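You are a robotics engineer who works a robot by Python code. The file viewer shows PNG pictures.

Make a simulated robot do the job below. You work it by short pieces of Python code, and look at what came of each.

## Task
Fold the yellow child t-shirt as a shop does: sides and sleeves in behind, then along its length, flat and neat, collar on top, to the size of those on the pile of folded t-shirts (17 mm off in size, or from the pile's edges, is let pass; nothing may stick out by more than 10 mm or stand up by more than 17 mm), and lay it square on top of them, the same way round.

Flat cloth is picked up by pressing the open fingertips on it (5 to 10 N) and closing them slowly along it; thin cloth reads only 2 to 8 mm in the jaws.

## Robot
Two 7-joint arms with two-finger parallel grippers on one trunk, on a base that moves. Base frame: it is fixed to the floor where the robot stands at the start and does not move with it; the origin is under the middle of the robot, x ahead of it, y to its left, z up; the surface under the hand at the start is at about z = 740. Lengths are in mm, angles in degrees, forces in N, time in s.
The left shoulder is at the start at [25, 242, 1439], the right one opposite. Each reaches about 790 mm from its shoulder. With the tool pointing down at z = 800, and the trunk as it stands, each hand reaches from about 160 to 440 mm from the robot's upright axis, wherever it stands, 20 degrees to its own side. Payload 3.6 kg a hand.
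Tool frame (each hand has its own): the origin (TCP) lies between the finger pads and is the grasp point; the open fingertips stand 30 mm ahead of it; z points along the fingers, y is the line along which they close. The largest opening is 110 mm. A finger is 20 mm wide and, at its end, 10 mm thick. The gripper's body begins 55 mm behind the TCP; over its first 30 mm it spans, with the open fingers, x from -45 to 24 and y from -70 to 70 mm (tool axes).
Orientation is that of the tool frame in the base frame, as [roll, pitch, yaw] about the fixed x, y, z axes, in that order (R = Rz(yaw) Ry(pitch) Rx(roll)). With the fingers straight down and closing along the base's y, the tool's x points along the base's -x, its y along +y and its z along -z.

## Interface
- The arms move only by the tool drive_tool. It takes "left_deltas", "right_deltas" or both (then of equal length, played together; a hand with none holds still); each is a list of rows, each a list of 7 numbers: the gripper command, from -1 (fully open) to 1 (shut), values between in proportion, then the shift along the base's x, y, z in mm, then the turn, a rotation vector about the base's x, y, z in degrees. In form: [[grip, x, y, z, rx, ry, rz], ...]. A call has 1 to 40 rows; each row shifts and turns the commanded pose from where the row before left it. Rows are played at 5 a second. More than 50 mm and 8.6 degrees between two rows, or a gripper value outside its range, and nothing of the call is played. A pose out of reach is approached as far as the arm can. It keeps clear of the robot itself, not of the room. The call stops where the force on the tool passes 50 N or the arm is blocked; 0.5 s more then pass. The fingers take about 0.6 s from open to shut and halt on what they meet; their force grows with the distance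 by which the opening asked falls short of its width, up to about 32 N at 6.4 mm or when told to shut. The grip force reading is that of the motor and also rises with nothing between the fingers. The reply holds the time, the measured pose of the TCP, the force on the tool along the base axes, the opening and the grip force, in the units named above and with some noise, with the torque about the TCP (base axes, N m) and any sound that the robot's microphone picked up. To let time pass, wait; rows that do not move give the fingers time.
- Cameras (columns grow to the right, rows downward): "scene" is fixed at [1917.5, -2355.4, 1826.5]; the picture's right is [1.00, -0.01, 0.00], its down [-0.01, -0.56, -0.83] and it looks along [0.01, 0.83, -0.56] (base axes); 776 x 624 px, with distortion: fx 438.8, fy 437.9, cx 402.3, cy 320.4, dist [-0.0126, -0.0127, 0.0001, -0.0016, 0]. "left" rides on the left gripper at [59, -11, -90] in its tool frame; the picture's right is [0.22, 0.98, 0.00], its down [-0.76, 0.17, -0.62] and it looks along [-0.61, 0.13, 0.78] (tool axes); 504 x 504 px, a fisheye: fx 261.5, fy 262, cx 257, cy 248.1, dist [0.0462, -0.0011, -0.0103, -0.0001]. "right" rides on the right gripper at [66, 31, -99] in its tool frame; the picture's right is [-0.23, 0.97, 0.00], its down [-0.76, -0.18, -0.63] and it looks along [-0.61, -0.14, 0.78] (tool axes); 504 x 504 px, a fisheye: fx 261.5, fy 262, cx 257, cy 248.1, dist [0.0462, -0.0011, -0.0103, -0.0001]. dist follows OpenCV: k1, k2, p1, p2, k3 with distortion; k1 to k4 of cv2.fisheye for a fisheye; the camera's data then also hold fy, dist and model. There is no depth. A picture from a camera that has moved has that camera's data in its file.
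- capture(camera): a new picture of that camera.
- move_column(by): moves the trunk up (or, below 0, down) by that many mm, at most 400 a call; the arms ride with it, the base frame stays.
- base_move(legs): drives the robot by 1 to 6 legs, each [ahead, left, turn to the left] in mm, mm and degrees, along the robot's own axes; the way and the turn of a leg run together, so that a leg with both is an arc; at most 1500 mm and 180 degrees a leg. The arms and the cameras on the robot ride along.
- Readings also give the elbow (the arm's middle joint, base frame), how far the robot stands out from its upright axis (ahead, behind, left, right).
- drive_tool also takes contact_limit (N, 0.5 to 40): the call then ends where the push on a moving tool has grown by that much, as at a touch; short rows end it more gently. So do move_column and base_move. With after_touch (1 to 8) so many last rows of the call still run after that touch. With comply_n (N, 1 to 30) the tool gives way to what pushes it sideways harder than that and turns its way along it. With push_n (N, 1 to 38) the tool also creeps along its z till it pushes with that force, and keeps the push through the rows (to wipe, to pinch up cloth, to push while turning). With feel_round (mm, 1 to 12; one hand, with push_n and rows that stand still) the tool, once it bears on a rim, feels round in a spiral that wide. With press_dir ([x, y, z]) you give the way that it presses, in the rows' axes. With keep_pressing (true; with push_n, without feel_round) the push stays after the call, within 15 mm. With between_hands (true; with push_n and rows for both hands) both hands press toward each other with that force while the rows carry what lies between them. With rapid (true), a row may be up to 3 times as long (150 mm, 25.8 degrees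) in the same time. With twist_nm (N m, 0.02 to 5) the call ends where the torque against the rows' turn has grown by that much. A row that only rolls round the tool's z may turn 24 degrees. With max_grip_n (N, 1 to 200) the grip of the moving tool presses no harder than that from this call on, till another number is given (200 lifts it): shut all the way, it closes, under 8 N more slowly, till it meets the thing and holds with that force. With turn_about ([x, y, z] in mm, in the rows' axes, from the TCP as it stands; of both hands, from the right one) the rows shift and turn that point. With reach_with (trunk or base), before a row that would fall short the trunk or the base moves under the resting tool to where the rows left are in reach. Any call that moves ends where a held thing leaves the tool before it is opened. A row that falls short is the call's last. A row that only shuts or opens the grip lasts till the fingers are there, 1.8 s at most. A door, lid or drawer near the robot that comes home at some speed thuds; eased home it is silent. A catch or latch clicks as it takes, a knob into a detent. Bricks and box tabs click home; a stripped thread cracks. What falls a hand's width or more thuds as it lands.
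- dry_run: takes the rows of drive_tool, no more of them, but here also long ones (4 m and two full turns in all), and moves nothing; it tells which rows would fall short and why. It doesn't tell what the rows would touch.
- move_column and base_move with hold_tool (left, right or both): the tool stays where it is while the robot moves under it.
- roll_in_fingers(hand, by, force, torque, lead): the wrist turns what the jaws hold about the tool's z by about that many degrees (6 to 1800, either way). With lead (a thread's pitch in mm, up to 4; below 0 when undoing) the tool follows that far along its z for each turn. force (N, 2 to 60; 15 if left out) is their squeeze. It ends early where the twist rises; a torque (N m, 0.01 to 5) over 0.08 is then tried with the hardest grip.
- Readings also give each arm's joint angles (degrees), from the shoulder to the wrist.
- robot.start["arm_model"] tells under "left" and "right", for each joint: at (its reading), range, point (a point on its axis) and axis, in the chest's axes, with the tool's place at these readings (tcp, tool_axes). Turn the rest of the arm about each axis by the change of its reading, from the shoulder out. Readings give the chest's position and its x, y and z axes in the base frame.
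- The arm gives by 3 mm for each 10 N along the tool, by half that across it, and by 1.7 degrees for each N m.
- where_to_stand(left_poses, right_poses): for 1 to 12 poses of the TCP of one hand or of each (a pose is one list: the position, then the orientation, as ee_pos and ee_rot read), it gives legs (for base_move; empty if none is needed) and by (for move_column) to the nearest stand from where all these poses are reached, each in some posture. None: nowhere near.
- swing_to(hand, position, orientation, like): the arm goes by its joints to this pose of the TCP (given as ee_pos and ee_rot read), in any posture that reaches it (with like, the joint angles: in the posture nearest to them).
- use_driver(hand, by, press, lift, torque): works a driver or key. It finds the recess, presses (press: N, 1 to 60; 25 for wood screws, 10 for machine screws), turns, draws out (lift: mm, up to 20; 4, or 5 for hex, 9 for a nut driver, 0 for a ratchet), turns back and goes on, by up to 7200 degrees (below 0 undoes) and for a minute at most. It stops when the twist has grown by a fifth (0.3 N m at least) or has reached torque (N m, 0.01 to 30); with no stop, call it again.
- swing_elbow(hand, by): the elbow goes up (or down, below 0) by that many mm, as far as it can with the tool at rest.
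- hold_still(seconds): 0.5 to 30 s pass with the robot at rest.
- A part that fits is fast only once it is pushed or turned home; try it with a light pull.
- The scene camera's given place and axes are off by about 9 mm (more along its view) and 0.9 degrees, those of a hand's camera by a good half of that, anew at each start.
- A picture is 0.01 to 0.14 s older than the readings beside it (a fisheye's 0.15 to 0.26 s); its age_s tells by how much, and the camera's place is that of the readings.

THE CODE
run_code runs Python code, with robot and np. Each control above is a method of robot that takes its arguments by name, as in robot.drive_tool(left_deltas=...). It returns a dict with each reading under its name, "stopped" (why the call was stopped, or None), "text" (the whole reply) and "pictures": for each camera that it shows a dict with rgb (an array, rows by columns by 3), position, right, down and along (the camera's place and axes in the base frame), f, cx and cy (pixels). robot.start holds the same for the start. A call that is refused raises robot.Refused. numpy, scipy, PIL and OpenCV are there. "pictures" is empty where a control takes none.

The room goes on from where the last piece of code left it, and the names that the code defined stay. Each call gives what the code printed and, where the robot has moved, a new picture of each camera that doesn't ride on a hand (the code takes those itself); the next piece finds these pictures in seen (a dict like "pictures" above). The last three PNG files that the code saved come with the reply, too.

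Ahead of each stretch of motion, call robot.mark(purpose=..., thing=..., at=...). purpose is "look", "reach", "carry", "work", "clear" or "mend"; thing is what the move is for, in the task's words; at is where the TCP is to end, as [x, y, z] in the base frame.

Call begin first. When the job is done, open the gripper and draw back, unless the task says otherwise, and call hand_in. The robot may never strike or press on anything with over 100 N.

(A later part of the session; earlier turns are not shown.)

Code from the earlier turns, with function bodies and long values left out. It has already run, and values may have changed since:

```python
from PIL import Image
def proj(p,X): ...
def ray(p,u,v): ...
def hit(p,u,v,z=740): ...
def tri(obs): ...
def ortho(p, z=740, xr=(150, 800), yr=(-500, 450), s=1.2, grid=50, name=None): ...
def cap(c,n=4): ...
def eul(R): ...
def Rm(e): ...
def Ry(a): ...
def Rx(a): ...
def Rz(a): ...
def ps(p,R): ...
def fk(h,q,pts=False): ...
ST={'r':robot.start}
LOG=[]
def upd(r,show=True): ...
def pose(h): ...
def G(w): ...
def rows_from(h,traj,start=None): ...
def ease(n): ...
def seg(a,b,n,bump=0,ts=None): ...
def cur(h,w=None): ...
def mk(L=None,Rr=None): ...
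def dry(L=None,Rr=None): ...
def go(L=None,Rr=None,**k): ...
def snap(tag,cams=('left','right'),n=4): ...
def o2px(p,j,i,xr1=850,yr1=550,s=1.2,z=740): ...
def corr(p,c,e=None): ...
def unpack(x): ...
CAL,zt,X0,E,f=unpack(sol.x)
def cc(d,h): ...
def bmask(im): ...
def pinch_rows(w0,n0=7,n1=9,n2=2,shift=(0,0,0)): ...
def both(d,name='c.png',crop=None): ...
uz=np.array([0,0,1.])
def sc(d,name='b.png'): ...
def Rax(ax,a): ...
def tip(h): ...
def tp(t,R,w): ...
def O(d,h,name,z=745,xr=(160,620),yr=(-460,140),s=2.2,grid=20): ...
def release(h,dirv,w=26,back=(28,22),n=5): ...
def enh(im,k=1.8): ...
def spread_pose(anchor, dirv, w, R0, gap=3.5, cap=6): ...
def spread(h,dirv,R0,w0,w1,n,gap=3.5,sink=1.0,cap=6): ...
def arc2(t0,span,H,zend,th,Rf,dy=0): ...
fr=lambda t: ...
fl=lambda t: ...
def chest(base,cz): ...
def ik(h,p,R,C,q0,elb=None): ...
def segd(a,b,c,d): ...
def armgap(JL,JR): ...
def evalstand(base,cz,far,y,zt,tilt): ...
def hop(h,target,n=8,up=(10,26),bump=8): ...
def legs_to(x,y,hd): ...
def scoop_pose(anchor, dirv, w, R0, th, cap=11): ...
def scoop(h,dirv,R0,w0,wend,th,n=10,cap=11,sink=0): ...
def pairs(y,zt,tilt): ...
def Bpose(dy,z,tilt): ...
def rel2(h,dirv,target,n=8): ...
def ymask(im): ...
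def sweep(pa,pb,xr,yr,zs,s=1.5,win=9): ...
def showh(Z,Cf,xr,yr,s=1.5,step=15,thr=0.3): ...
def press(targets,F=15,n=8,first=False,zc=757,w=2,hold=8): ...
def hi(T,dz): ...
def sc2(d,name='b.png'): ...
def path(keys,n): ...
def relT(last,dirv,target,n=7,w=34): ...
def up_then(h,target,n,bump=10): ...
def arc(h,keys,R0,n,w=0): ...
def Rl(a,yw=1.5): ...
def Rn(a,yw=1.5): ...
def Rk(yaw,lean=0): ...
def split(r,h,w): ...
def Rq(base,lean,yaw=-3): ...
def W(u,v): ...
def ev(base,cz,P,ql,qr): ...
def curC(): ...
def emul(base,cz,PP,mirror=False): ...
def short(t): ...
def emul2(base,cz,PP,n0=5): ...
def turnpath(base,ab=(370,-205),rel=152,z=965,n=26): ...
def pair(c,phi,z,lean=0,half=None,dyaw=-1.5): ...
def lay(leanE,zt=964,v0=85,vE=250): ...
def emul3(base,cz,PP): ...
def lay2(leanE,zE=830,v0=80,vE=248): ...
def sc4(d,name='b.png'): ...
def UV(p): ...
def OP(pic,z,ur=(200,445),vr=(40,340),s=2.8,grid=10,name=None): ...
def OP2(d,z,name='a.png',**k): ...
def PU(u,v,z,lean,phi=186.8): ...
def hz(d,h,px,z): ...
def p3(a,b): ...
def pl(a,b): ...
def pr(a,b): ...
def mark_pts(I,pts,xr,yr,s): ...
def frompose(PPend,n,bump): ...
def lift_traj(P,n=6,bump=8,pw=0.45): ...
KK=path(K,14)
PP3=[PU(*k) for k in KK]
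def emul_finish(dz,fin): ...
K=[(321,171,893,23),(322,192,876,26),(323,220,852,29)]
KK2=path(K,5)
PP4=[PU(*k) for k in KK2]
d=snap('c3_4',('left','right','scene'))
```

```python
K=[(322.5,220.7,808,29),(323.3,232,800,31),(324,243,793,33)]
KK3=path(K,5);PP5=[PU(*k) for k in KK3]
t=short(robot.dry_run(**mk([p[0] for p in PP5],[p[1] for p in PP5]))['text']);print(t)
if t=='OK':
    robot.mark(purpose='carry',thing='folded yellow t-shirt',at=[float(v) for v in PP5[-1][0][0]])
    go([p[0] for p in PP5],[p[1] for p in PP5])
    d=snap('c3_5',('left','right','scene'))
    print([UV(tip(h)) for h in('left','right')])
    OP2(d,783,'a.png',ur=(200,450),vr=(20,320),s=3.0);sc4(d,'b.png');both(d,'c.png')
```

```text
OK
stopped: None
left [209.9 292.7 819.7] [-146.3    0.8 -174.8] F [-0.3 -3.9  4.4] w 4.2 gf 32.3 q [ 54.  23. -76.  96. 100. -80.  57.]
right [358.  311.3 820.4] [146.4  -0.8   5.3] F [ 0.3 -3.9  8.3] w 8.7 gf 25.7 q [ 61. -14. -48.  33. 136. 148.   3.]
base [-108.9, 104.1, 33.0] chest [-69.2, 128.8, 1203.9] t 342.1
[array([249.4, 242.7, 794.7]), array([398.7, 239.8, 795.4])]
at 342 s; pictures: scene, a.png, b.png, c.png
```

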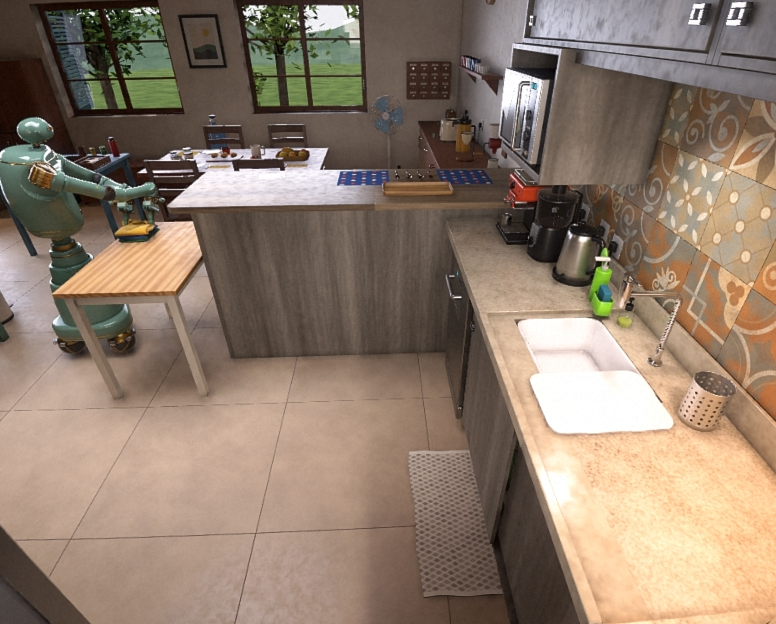

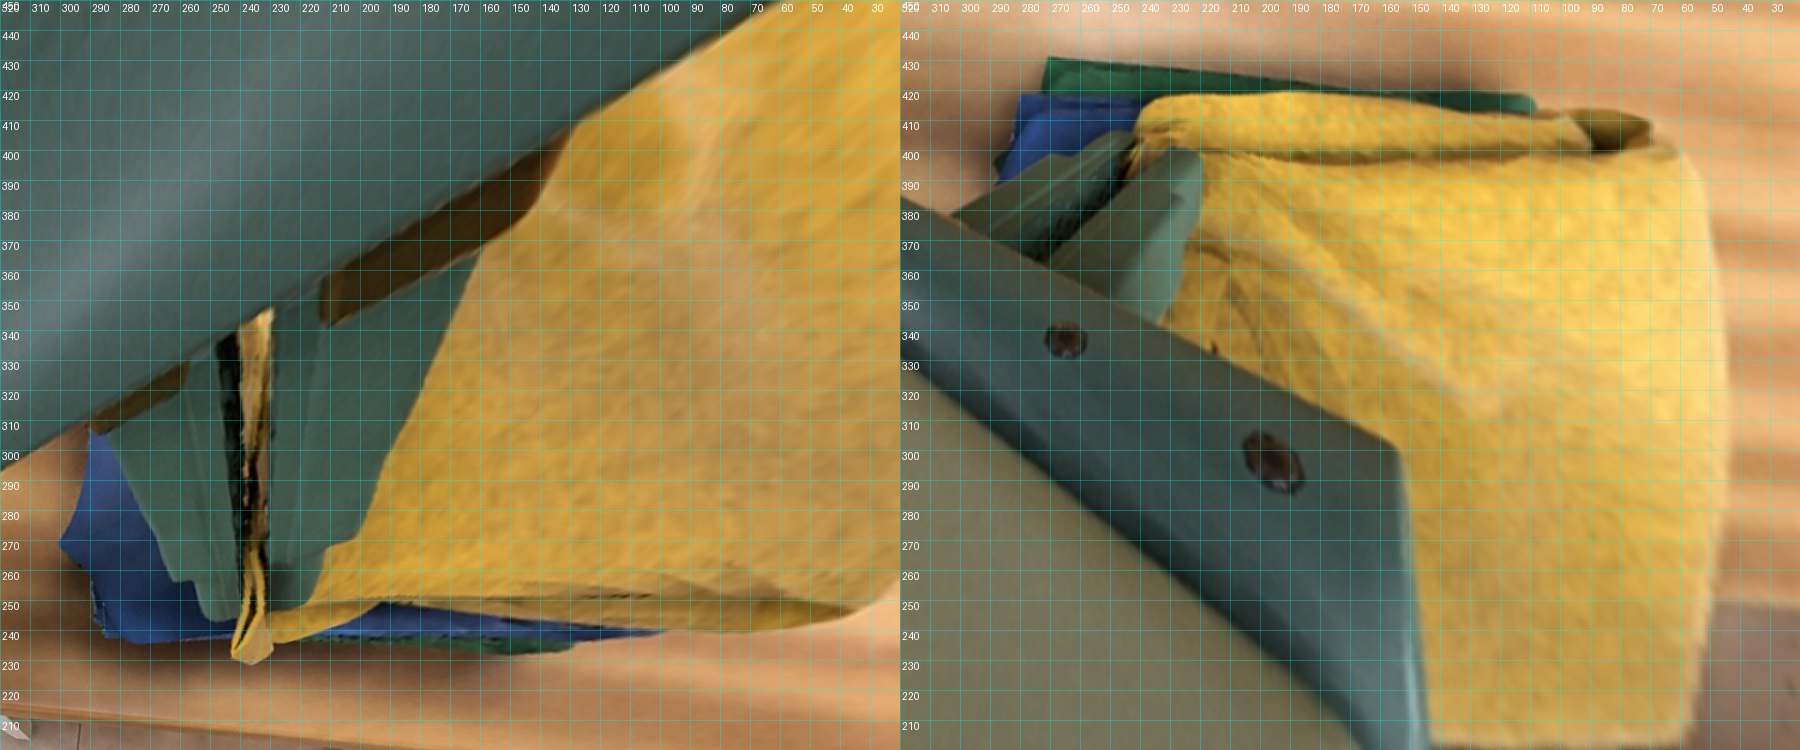

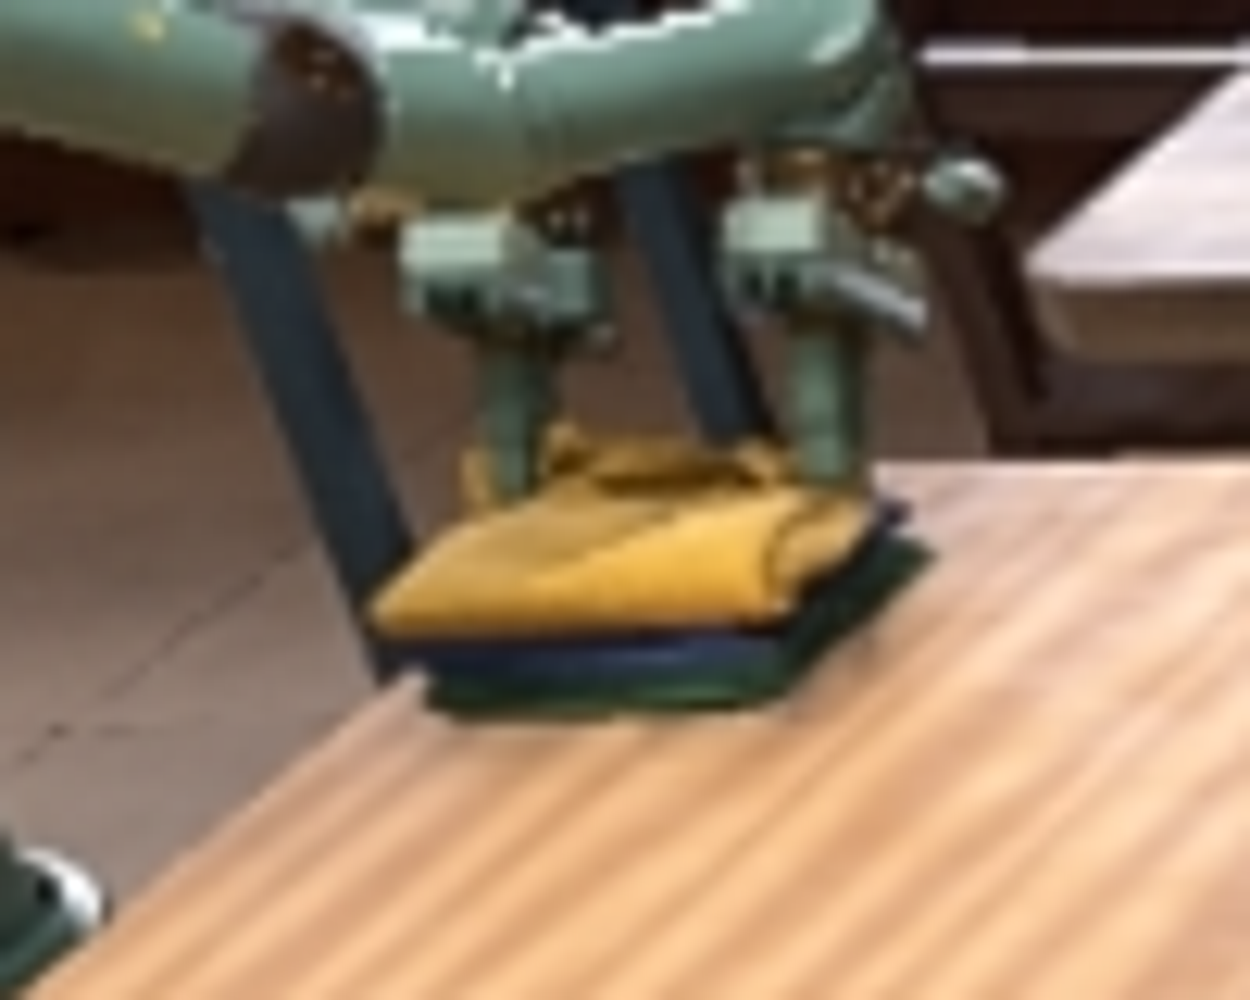

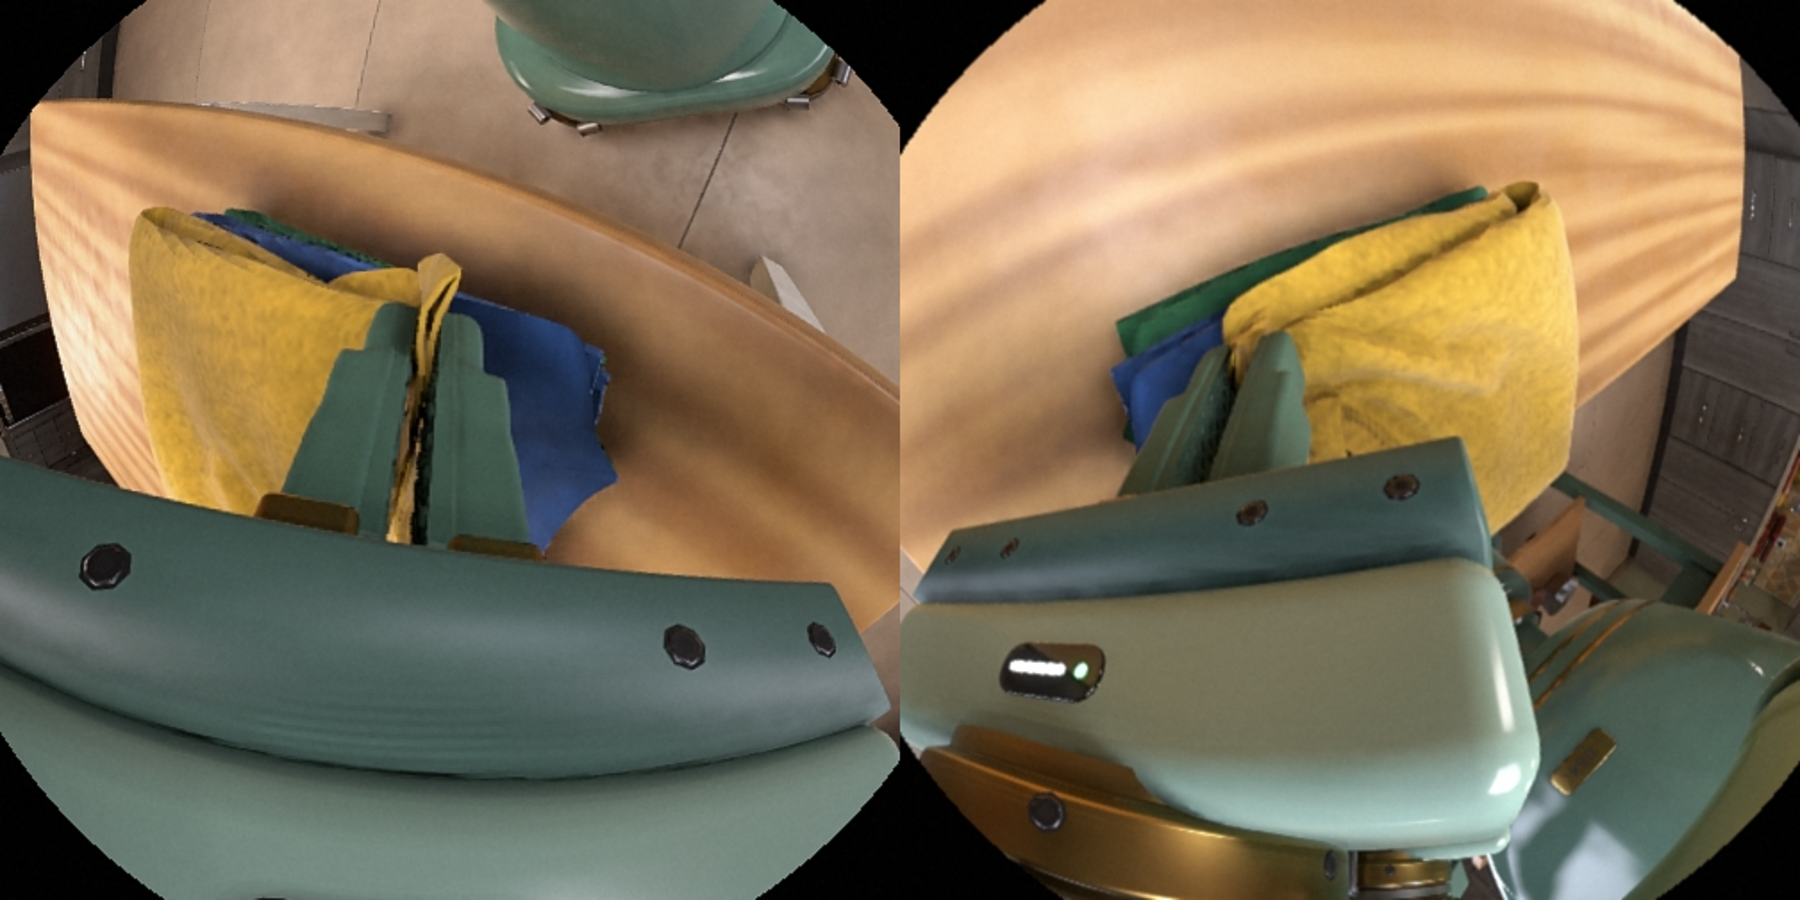

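```python
names=['c3_1','c3_2','c3_3','c3_4','c3_5']
DD={x['tag']:x for x in LOG}
for z in (772,786):
    rows=[np.hstack([np.array(OP(cc(DD[n],h),z,ur=ur,vr=(240,320),s=4.4)) for n in names]) for h,ur in (('left',(220,300)),('right',(350,440)))]
    Image.fromarray(np.vstack(rows)).save('z%d.png'%z)
```

```text
at 342 s; pictures: z772.png, z786.png
```

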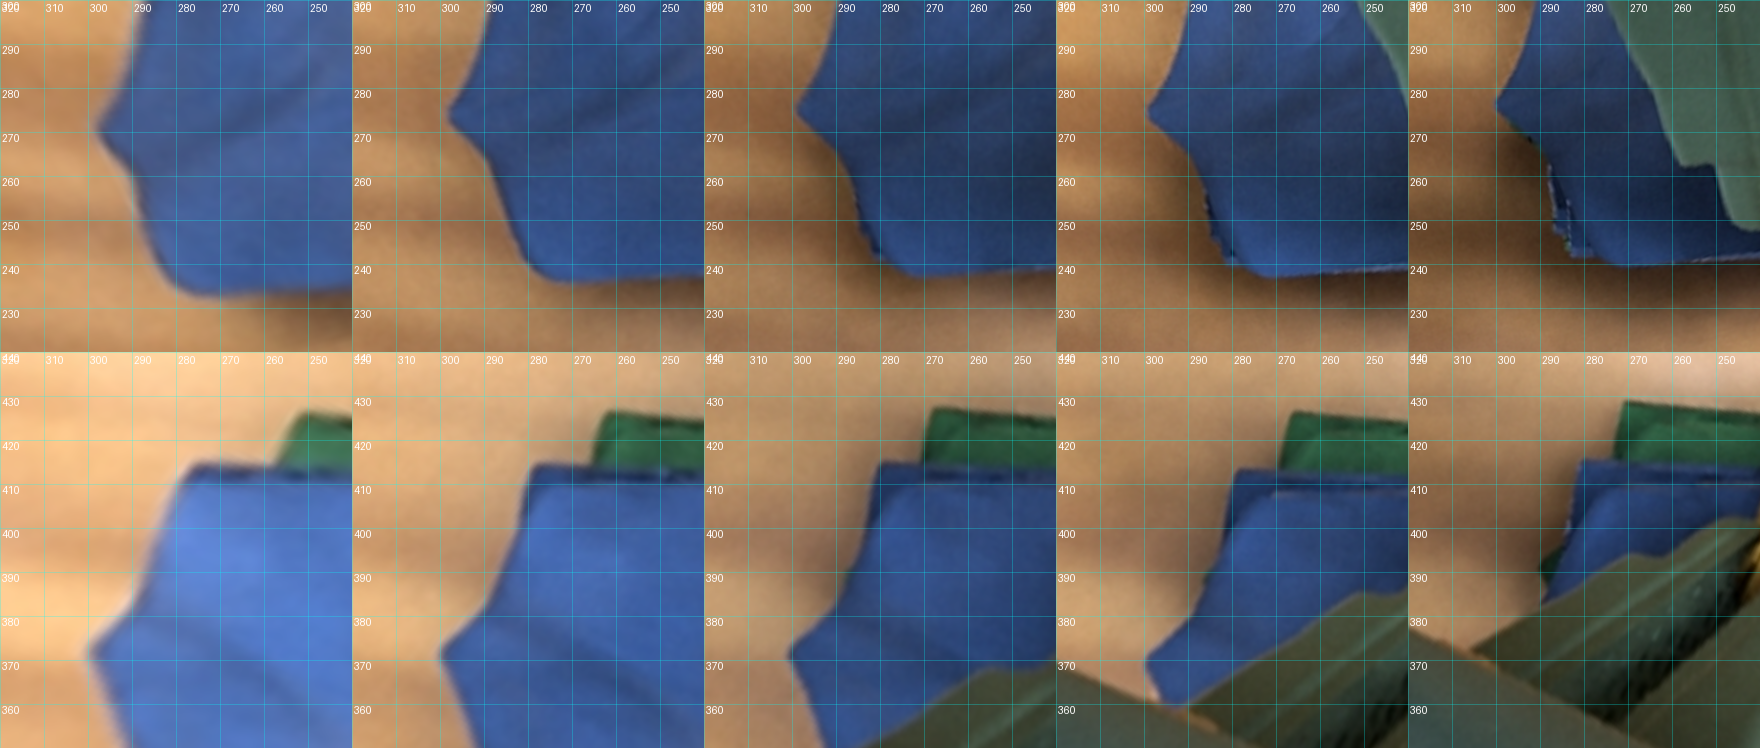

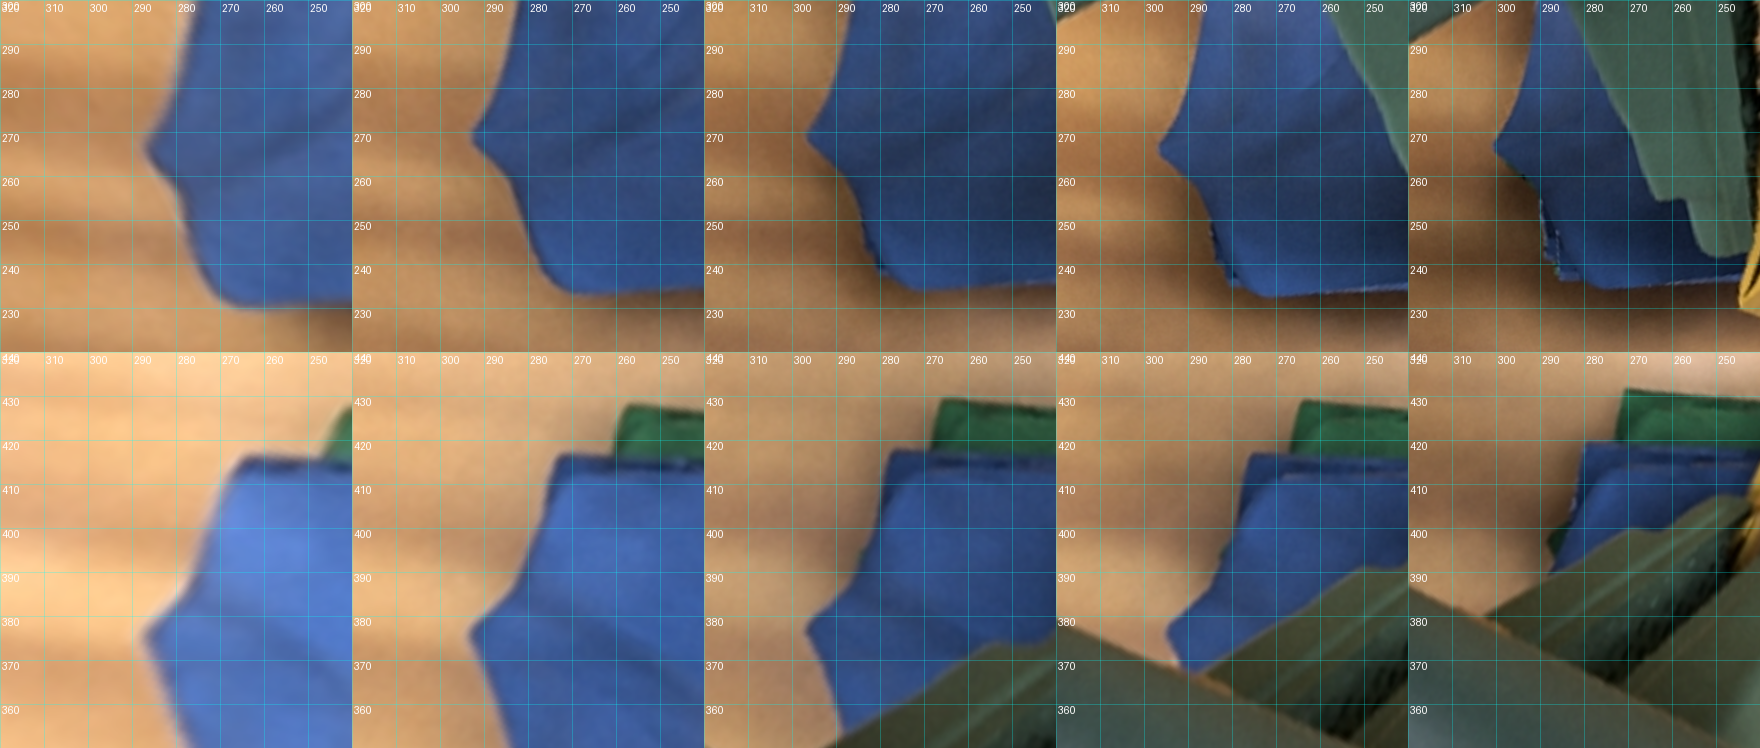

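```python
d=snap('c3_5b',('left','right','scene'),n=8)
A=Image.fromarray(d['left']['rgb'][90:300,50:260]).resize((900,900),Image.LANCZOS)
B=Image.fromarray(d['right']['rgb'][90:300,190:400]).resize((900,900),Image.LANCZOS)
Image.fromarray(np.hstack([np.array(A),np.array(B)])).save('a.png')
rows=[np.hstack([np.array(OP(cc(d,h),z,ur=(200,440),vr=(30,150),s=3.0)) for z in (785,795,805,815,825)]) for h in ('left','right')]
Image.fromarray(np.vstack(rows)).save('b.png')
for h in ('left','right'): print(UV(cc(d,h)['position']))
print(CAL.keys())
```

```text
[197.8 304.3 887.6]
[461.7 268.8 936.1]
dict_keys(['left', 'right'])
at 342 s; pictures: a.png, b.png
```

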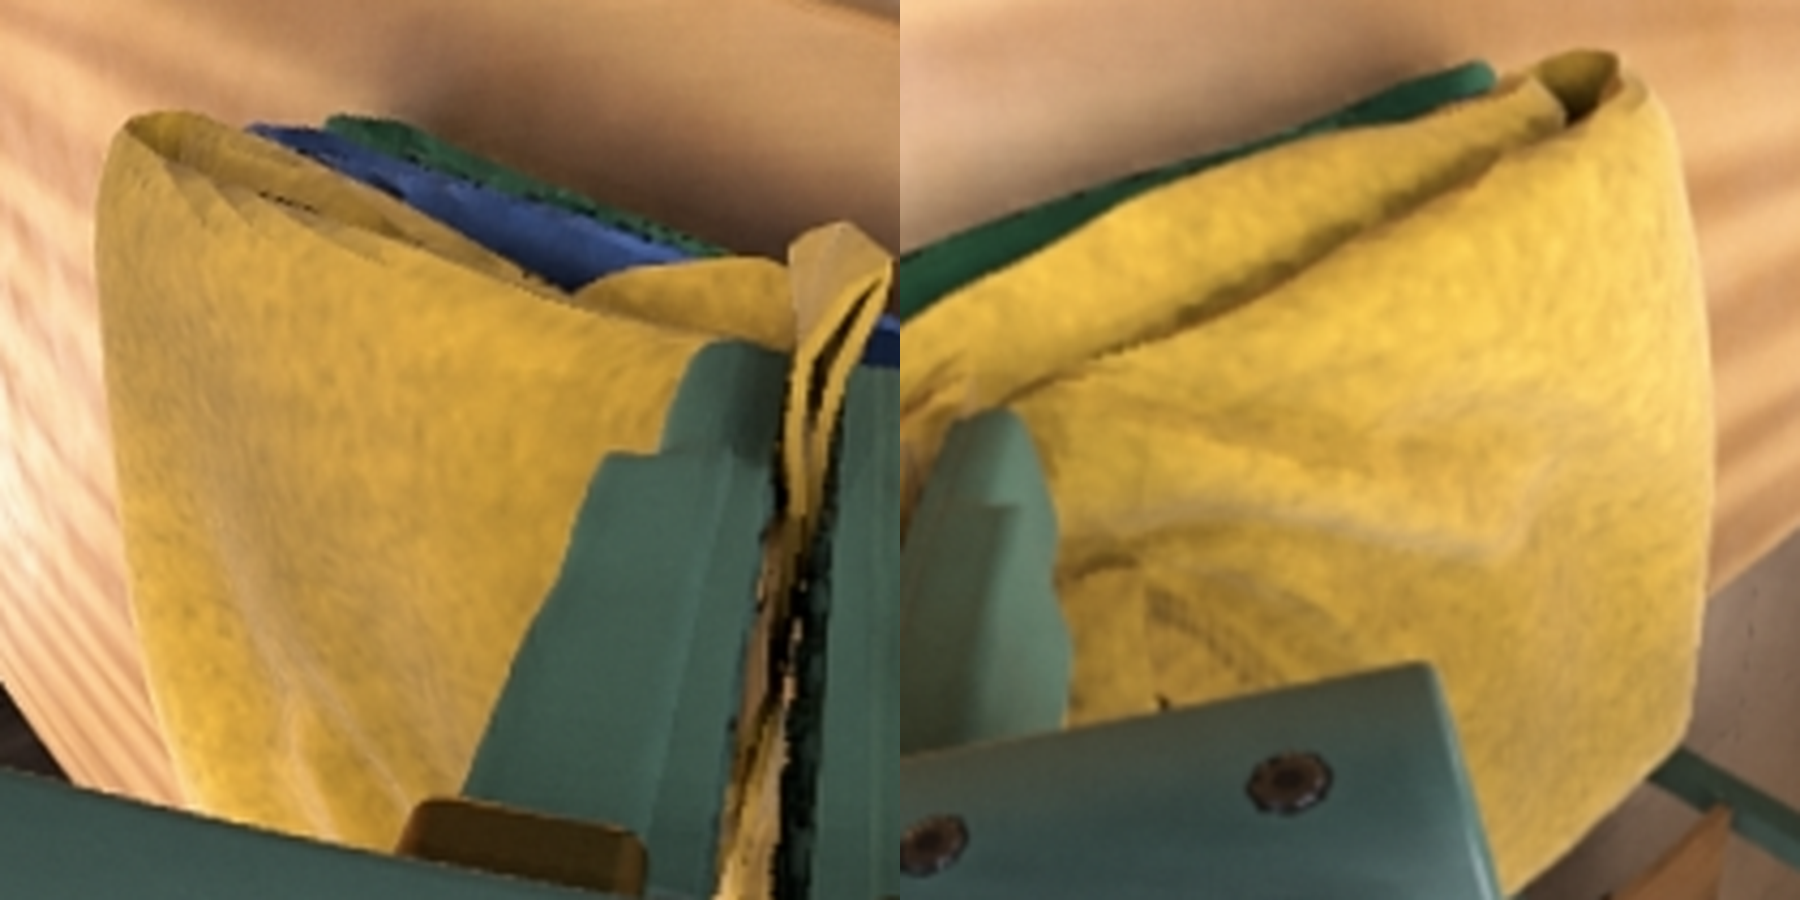

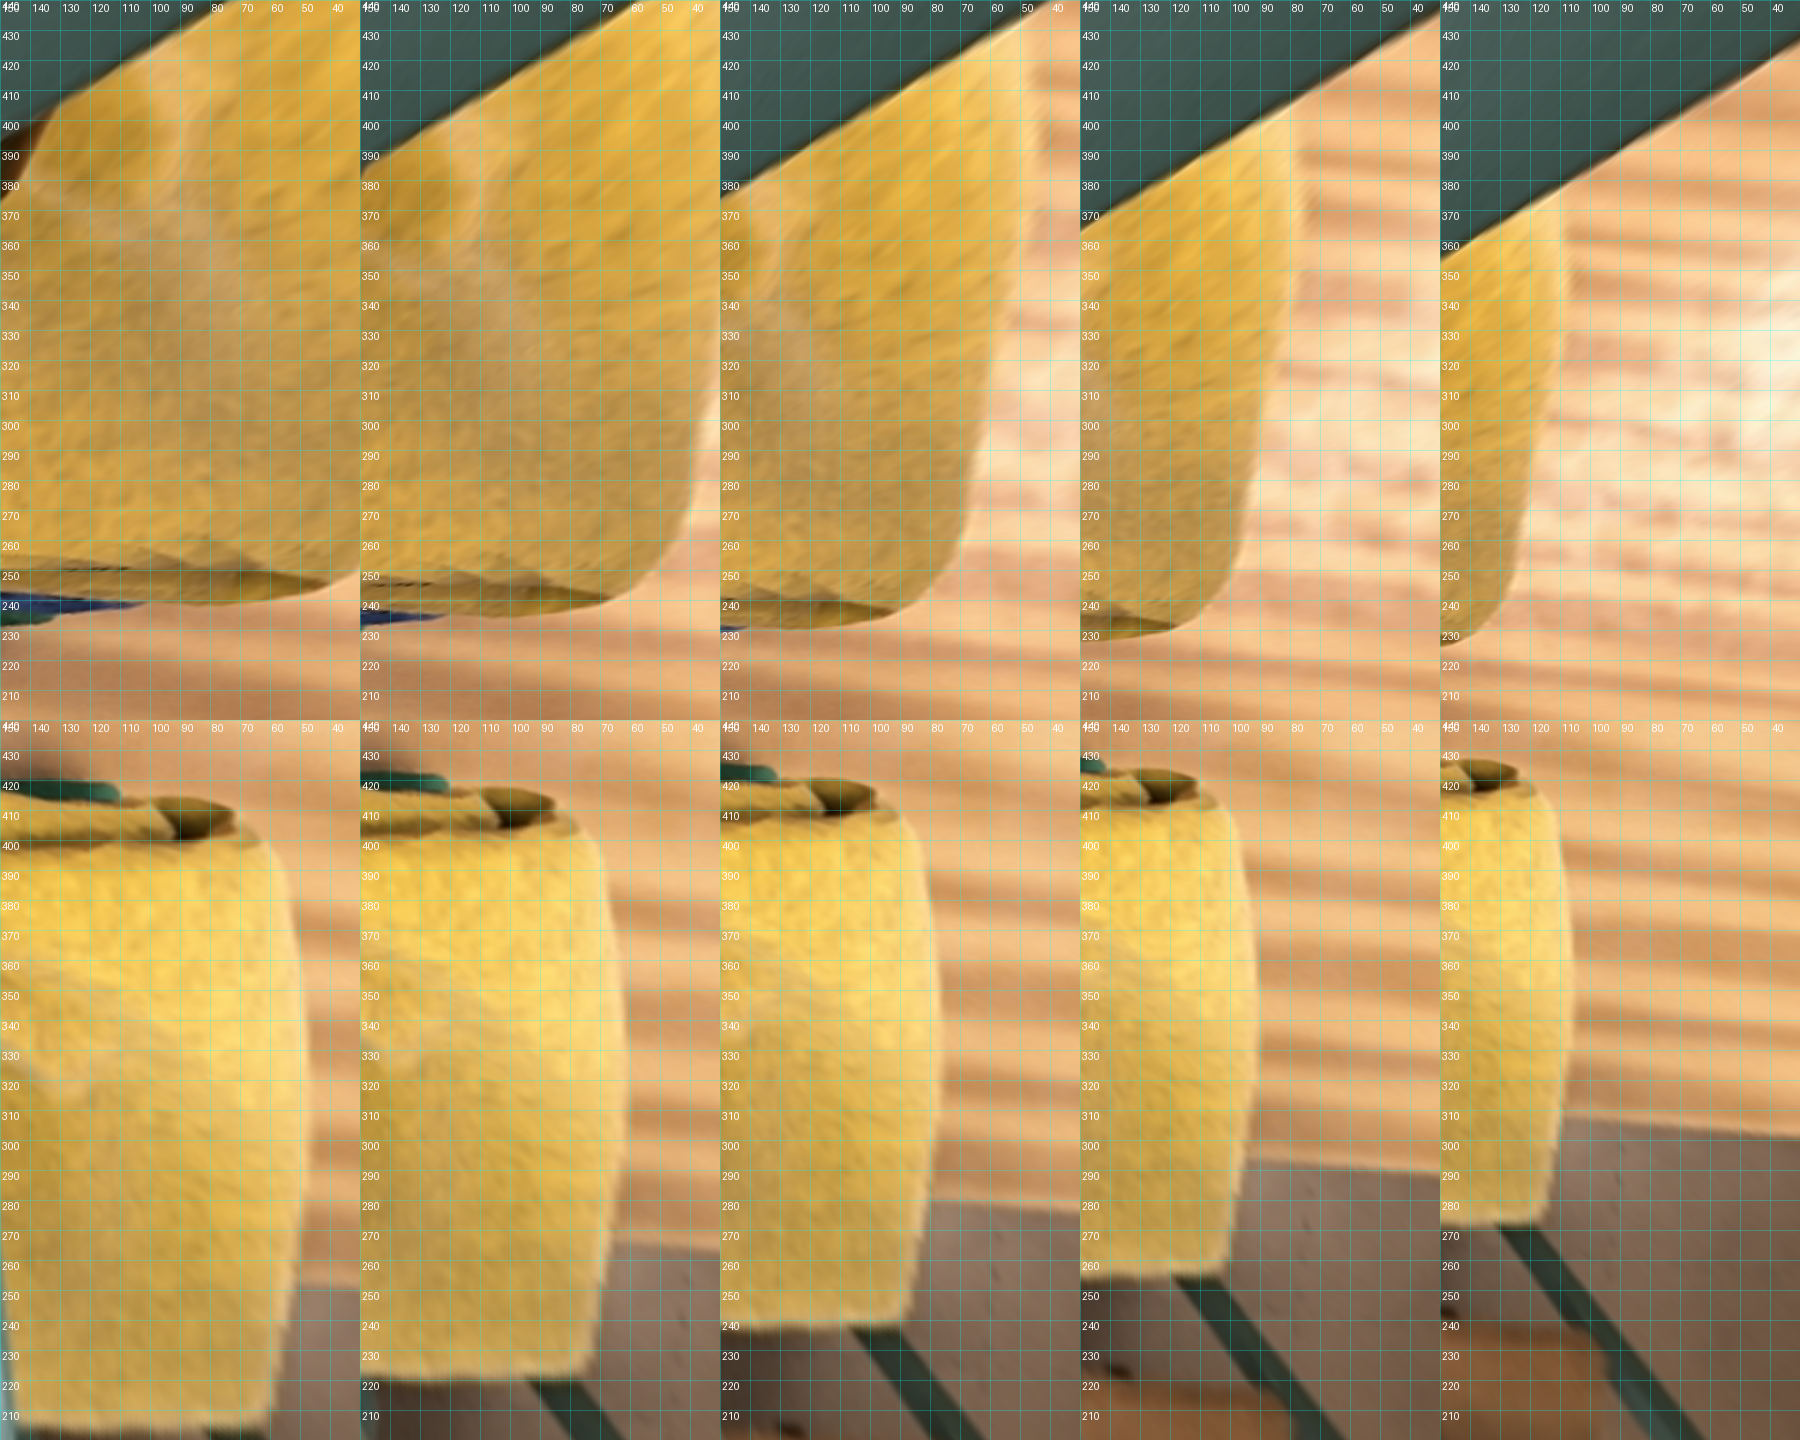

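```python
def PUw(u,v,z,lean,w,phi=186.8):
    a,b=PU(u,v,z,lean,phi);return (a[0],a[1],w),(b[0],b[1],w)
REL=[(322.5,245,798,33,0),(321.5,247.5,799,33,0),(321.5,247.5,799,33,0)]
OPN=[(321.5,246,801,31,14),(321.5,248,802,27,22),(321.5,255,801,21,26),(321.5,264,799,15,26),(321.5,274,798,10,26),(321.5,285,797,7,26),(321.5,296,797,5,26),(321.5,305,799,4,26),(321.5,310,812,3,26)]
UPP=[(321.5,305,840,2,26),(321.5,285,870,1,26),(321.5,255,895,0,26),(321.5,225,905,0,26)]
PP6=[PUw(*k) for k in REL+OPN+UPP]
print(robot.dry_run(**mk([p[0] for p in PP6],[p[1] for p in PP6]))['text'][:700])
```

```text
every row is in reach
at 342 s; pictures: scene
```

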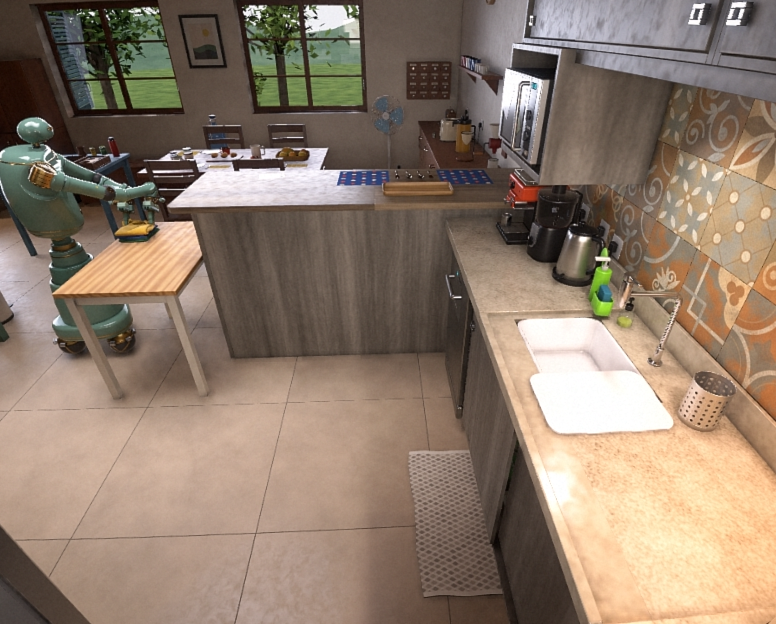

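```python
PPr=[PUw(*k) for k in [(323,243.5,799,33,0),(321.5,246,800,33,0),(321.5,247.5,799,33,0)]]
robot.mark(purpose='carry',thing='folded yellow t-shirt',at=[float(v) for v in PPr[-1][0][0]])
go([p[0] for p in PPr],[p[1] for p in PPr])
d=snap('c3_6',('left','right','scene'))
print([UV(tip(h)) for h in('left','right')])
OP2(d,795,'a.png',ur=(200,450),vr=(20,320),s=3.0);sc4(d,'b.png')
```

```text
stopped: None
left [206.2 300.1 822.5] [-147.2    0.9 -174.3] F [ 0.5 -2.2  0.7] w 4.2 gf 31.9 q [ 55.  24. -76.  98. 100. -80.  58.]
right [354.5 316.8 822.8] [147.3  -0.9   5.9] F [ 0.  -2.2  4.5] w 8.1 gf 23.8 q [ 61. -14. -49.  35. 135. 149.   3.]
base [-108.9, 104.3, 33.0] chest [-68.6, 129.4, 1203.6] t 343.0
[array([247. , 250.9, 797.3]), array([396.2, 246.1, 797.6])]
at 343 s; pictures: scene, a.png, b.png
```

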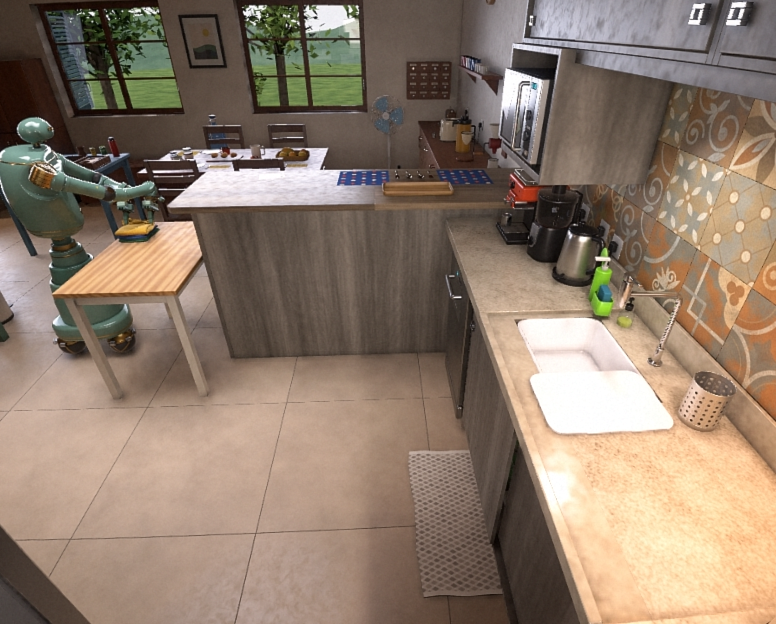

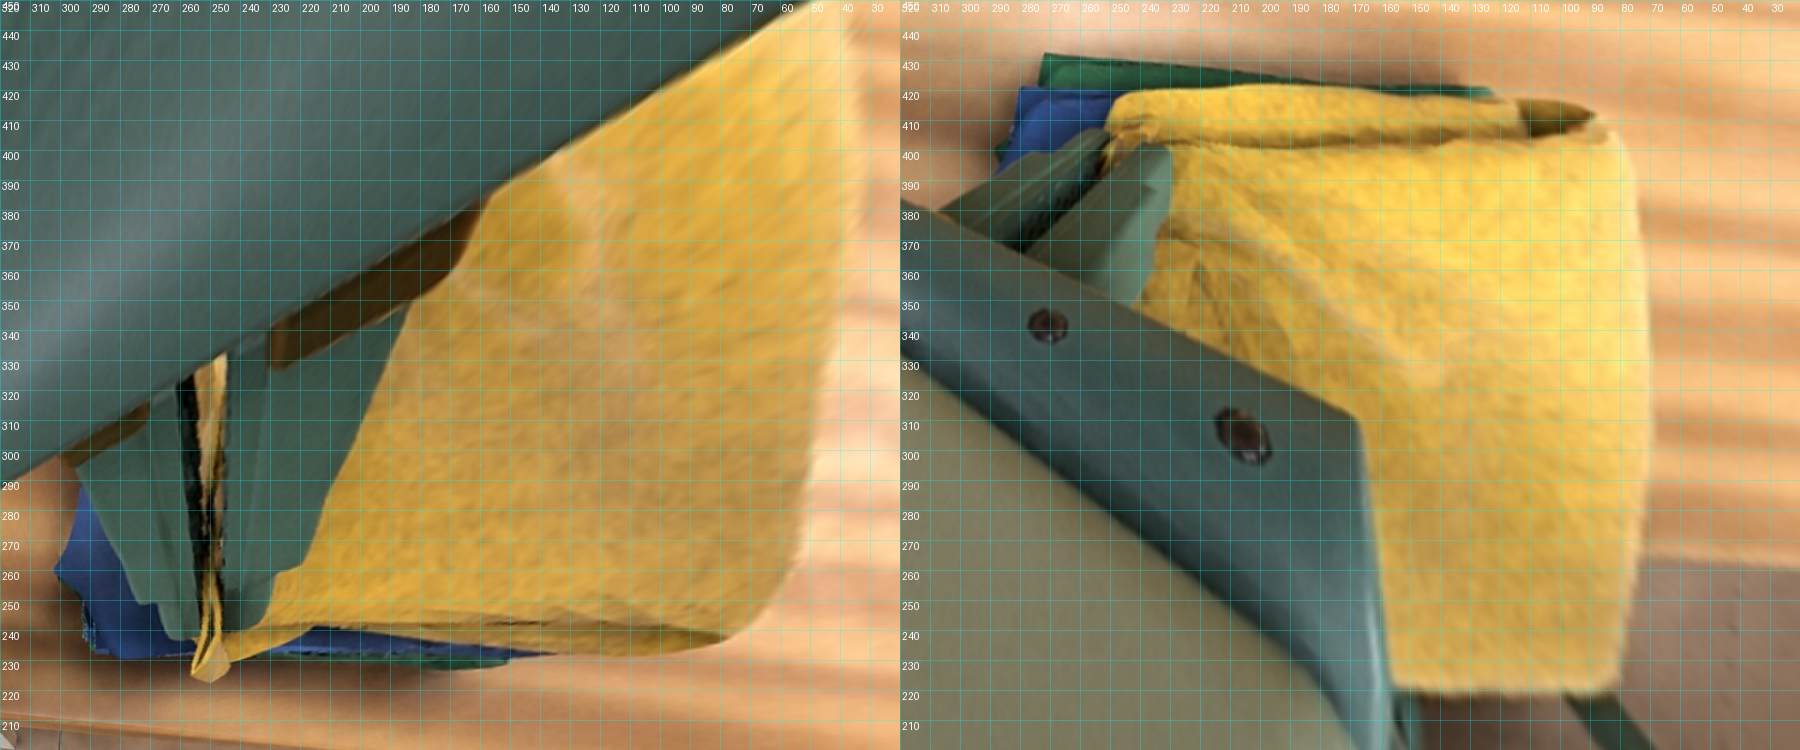

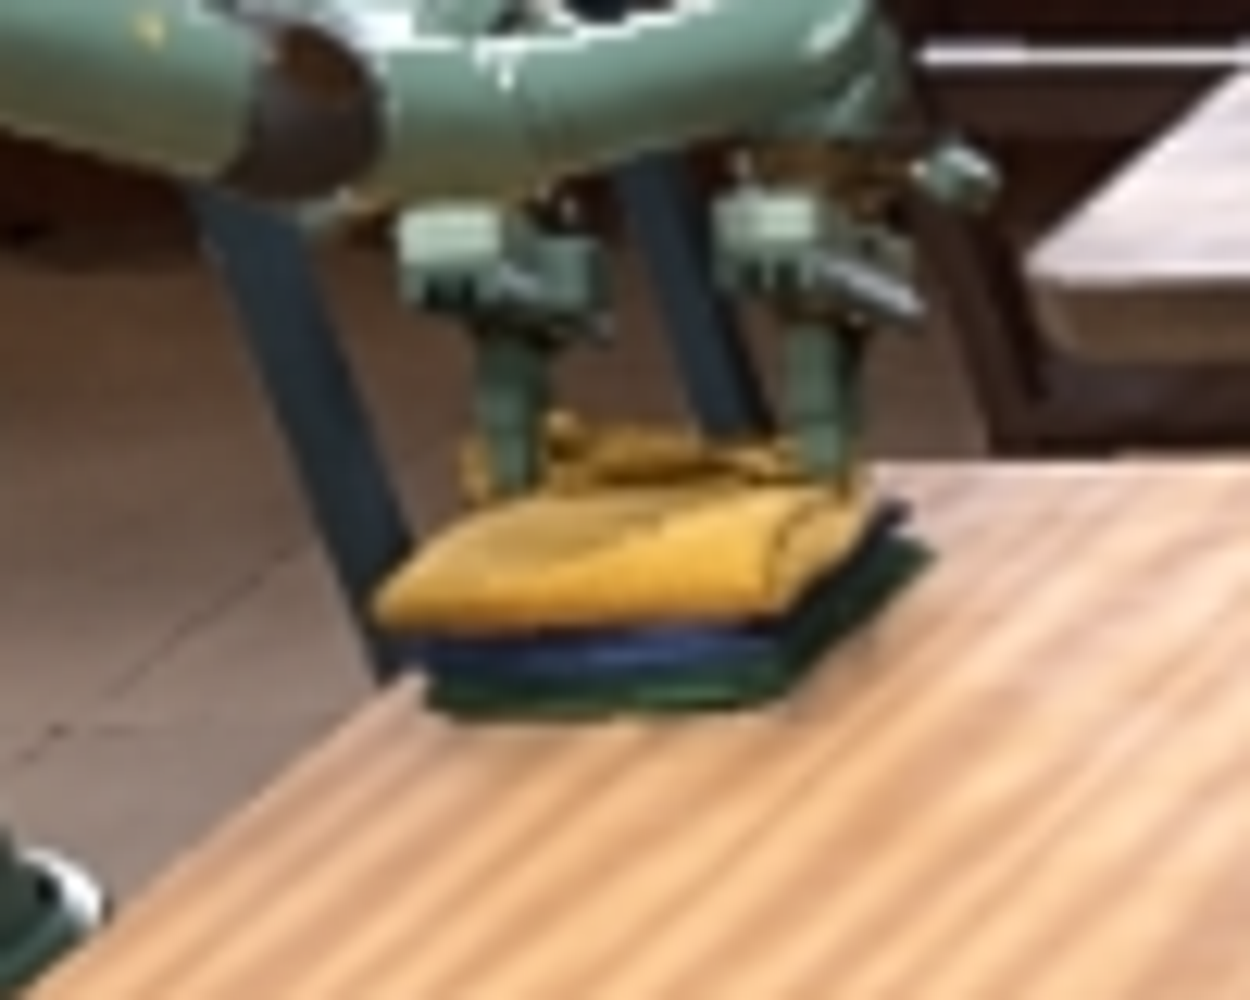

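```python
def dz_(P,dz): return (P[0]+uz*dz,P[1],P[2])
PPo=[PUw(*k) for k in OPN+UPP]
L=[dz_(p[0],1.5) for p in PPo];Rr=[dz_(p[1],4) for p in PPo]
print(short(robot.dry_run(**mk(L,Rr))['text']))
robot.mark(purpose='clear',thing='folded yellow t-shirt',at=[float(v) for v in L[-1][0]])
go(L,Rr)
d=snap('c3_7',('left','right','scene'))
print([UV(tip(h)) for h in('left','right')])
OP2(d,795,'a.png',ur=(200,450),vr=(40,340),s=3.0);sc4(d,'b.png');both(d,'c.png')
```

```text
OK
stopped: None
left [211.9 260.3 936.1] [ 179.3   -0.3 -174.6] F [-0.3 -0.7 -0.3] w 26.3 gf 0.1 q [  85.    6.  -92.  105.  113. -111.  108.]
right [359.4 278.6 937.5] [-179.4   -0.1    5. ] F [-0.1  0.7 -0.3] w 26.3 gf 0.1 q [ 55.  15. -43.  96. 151. 165.   4.]
base [-109.0, 104.2, 33.0] chest [-68.2, 129.8, 1203.1] t 346.1
[array([247.1, 227.4, 906.1]), array([395.9, 224.1, 907.5])]
at 346 s; pictures: scene, a.png, b.png, c.png
```

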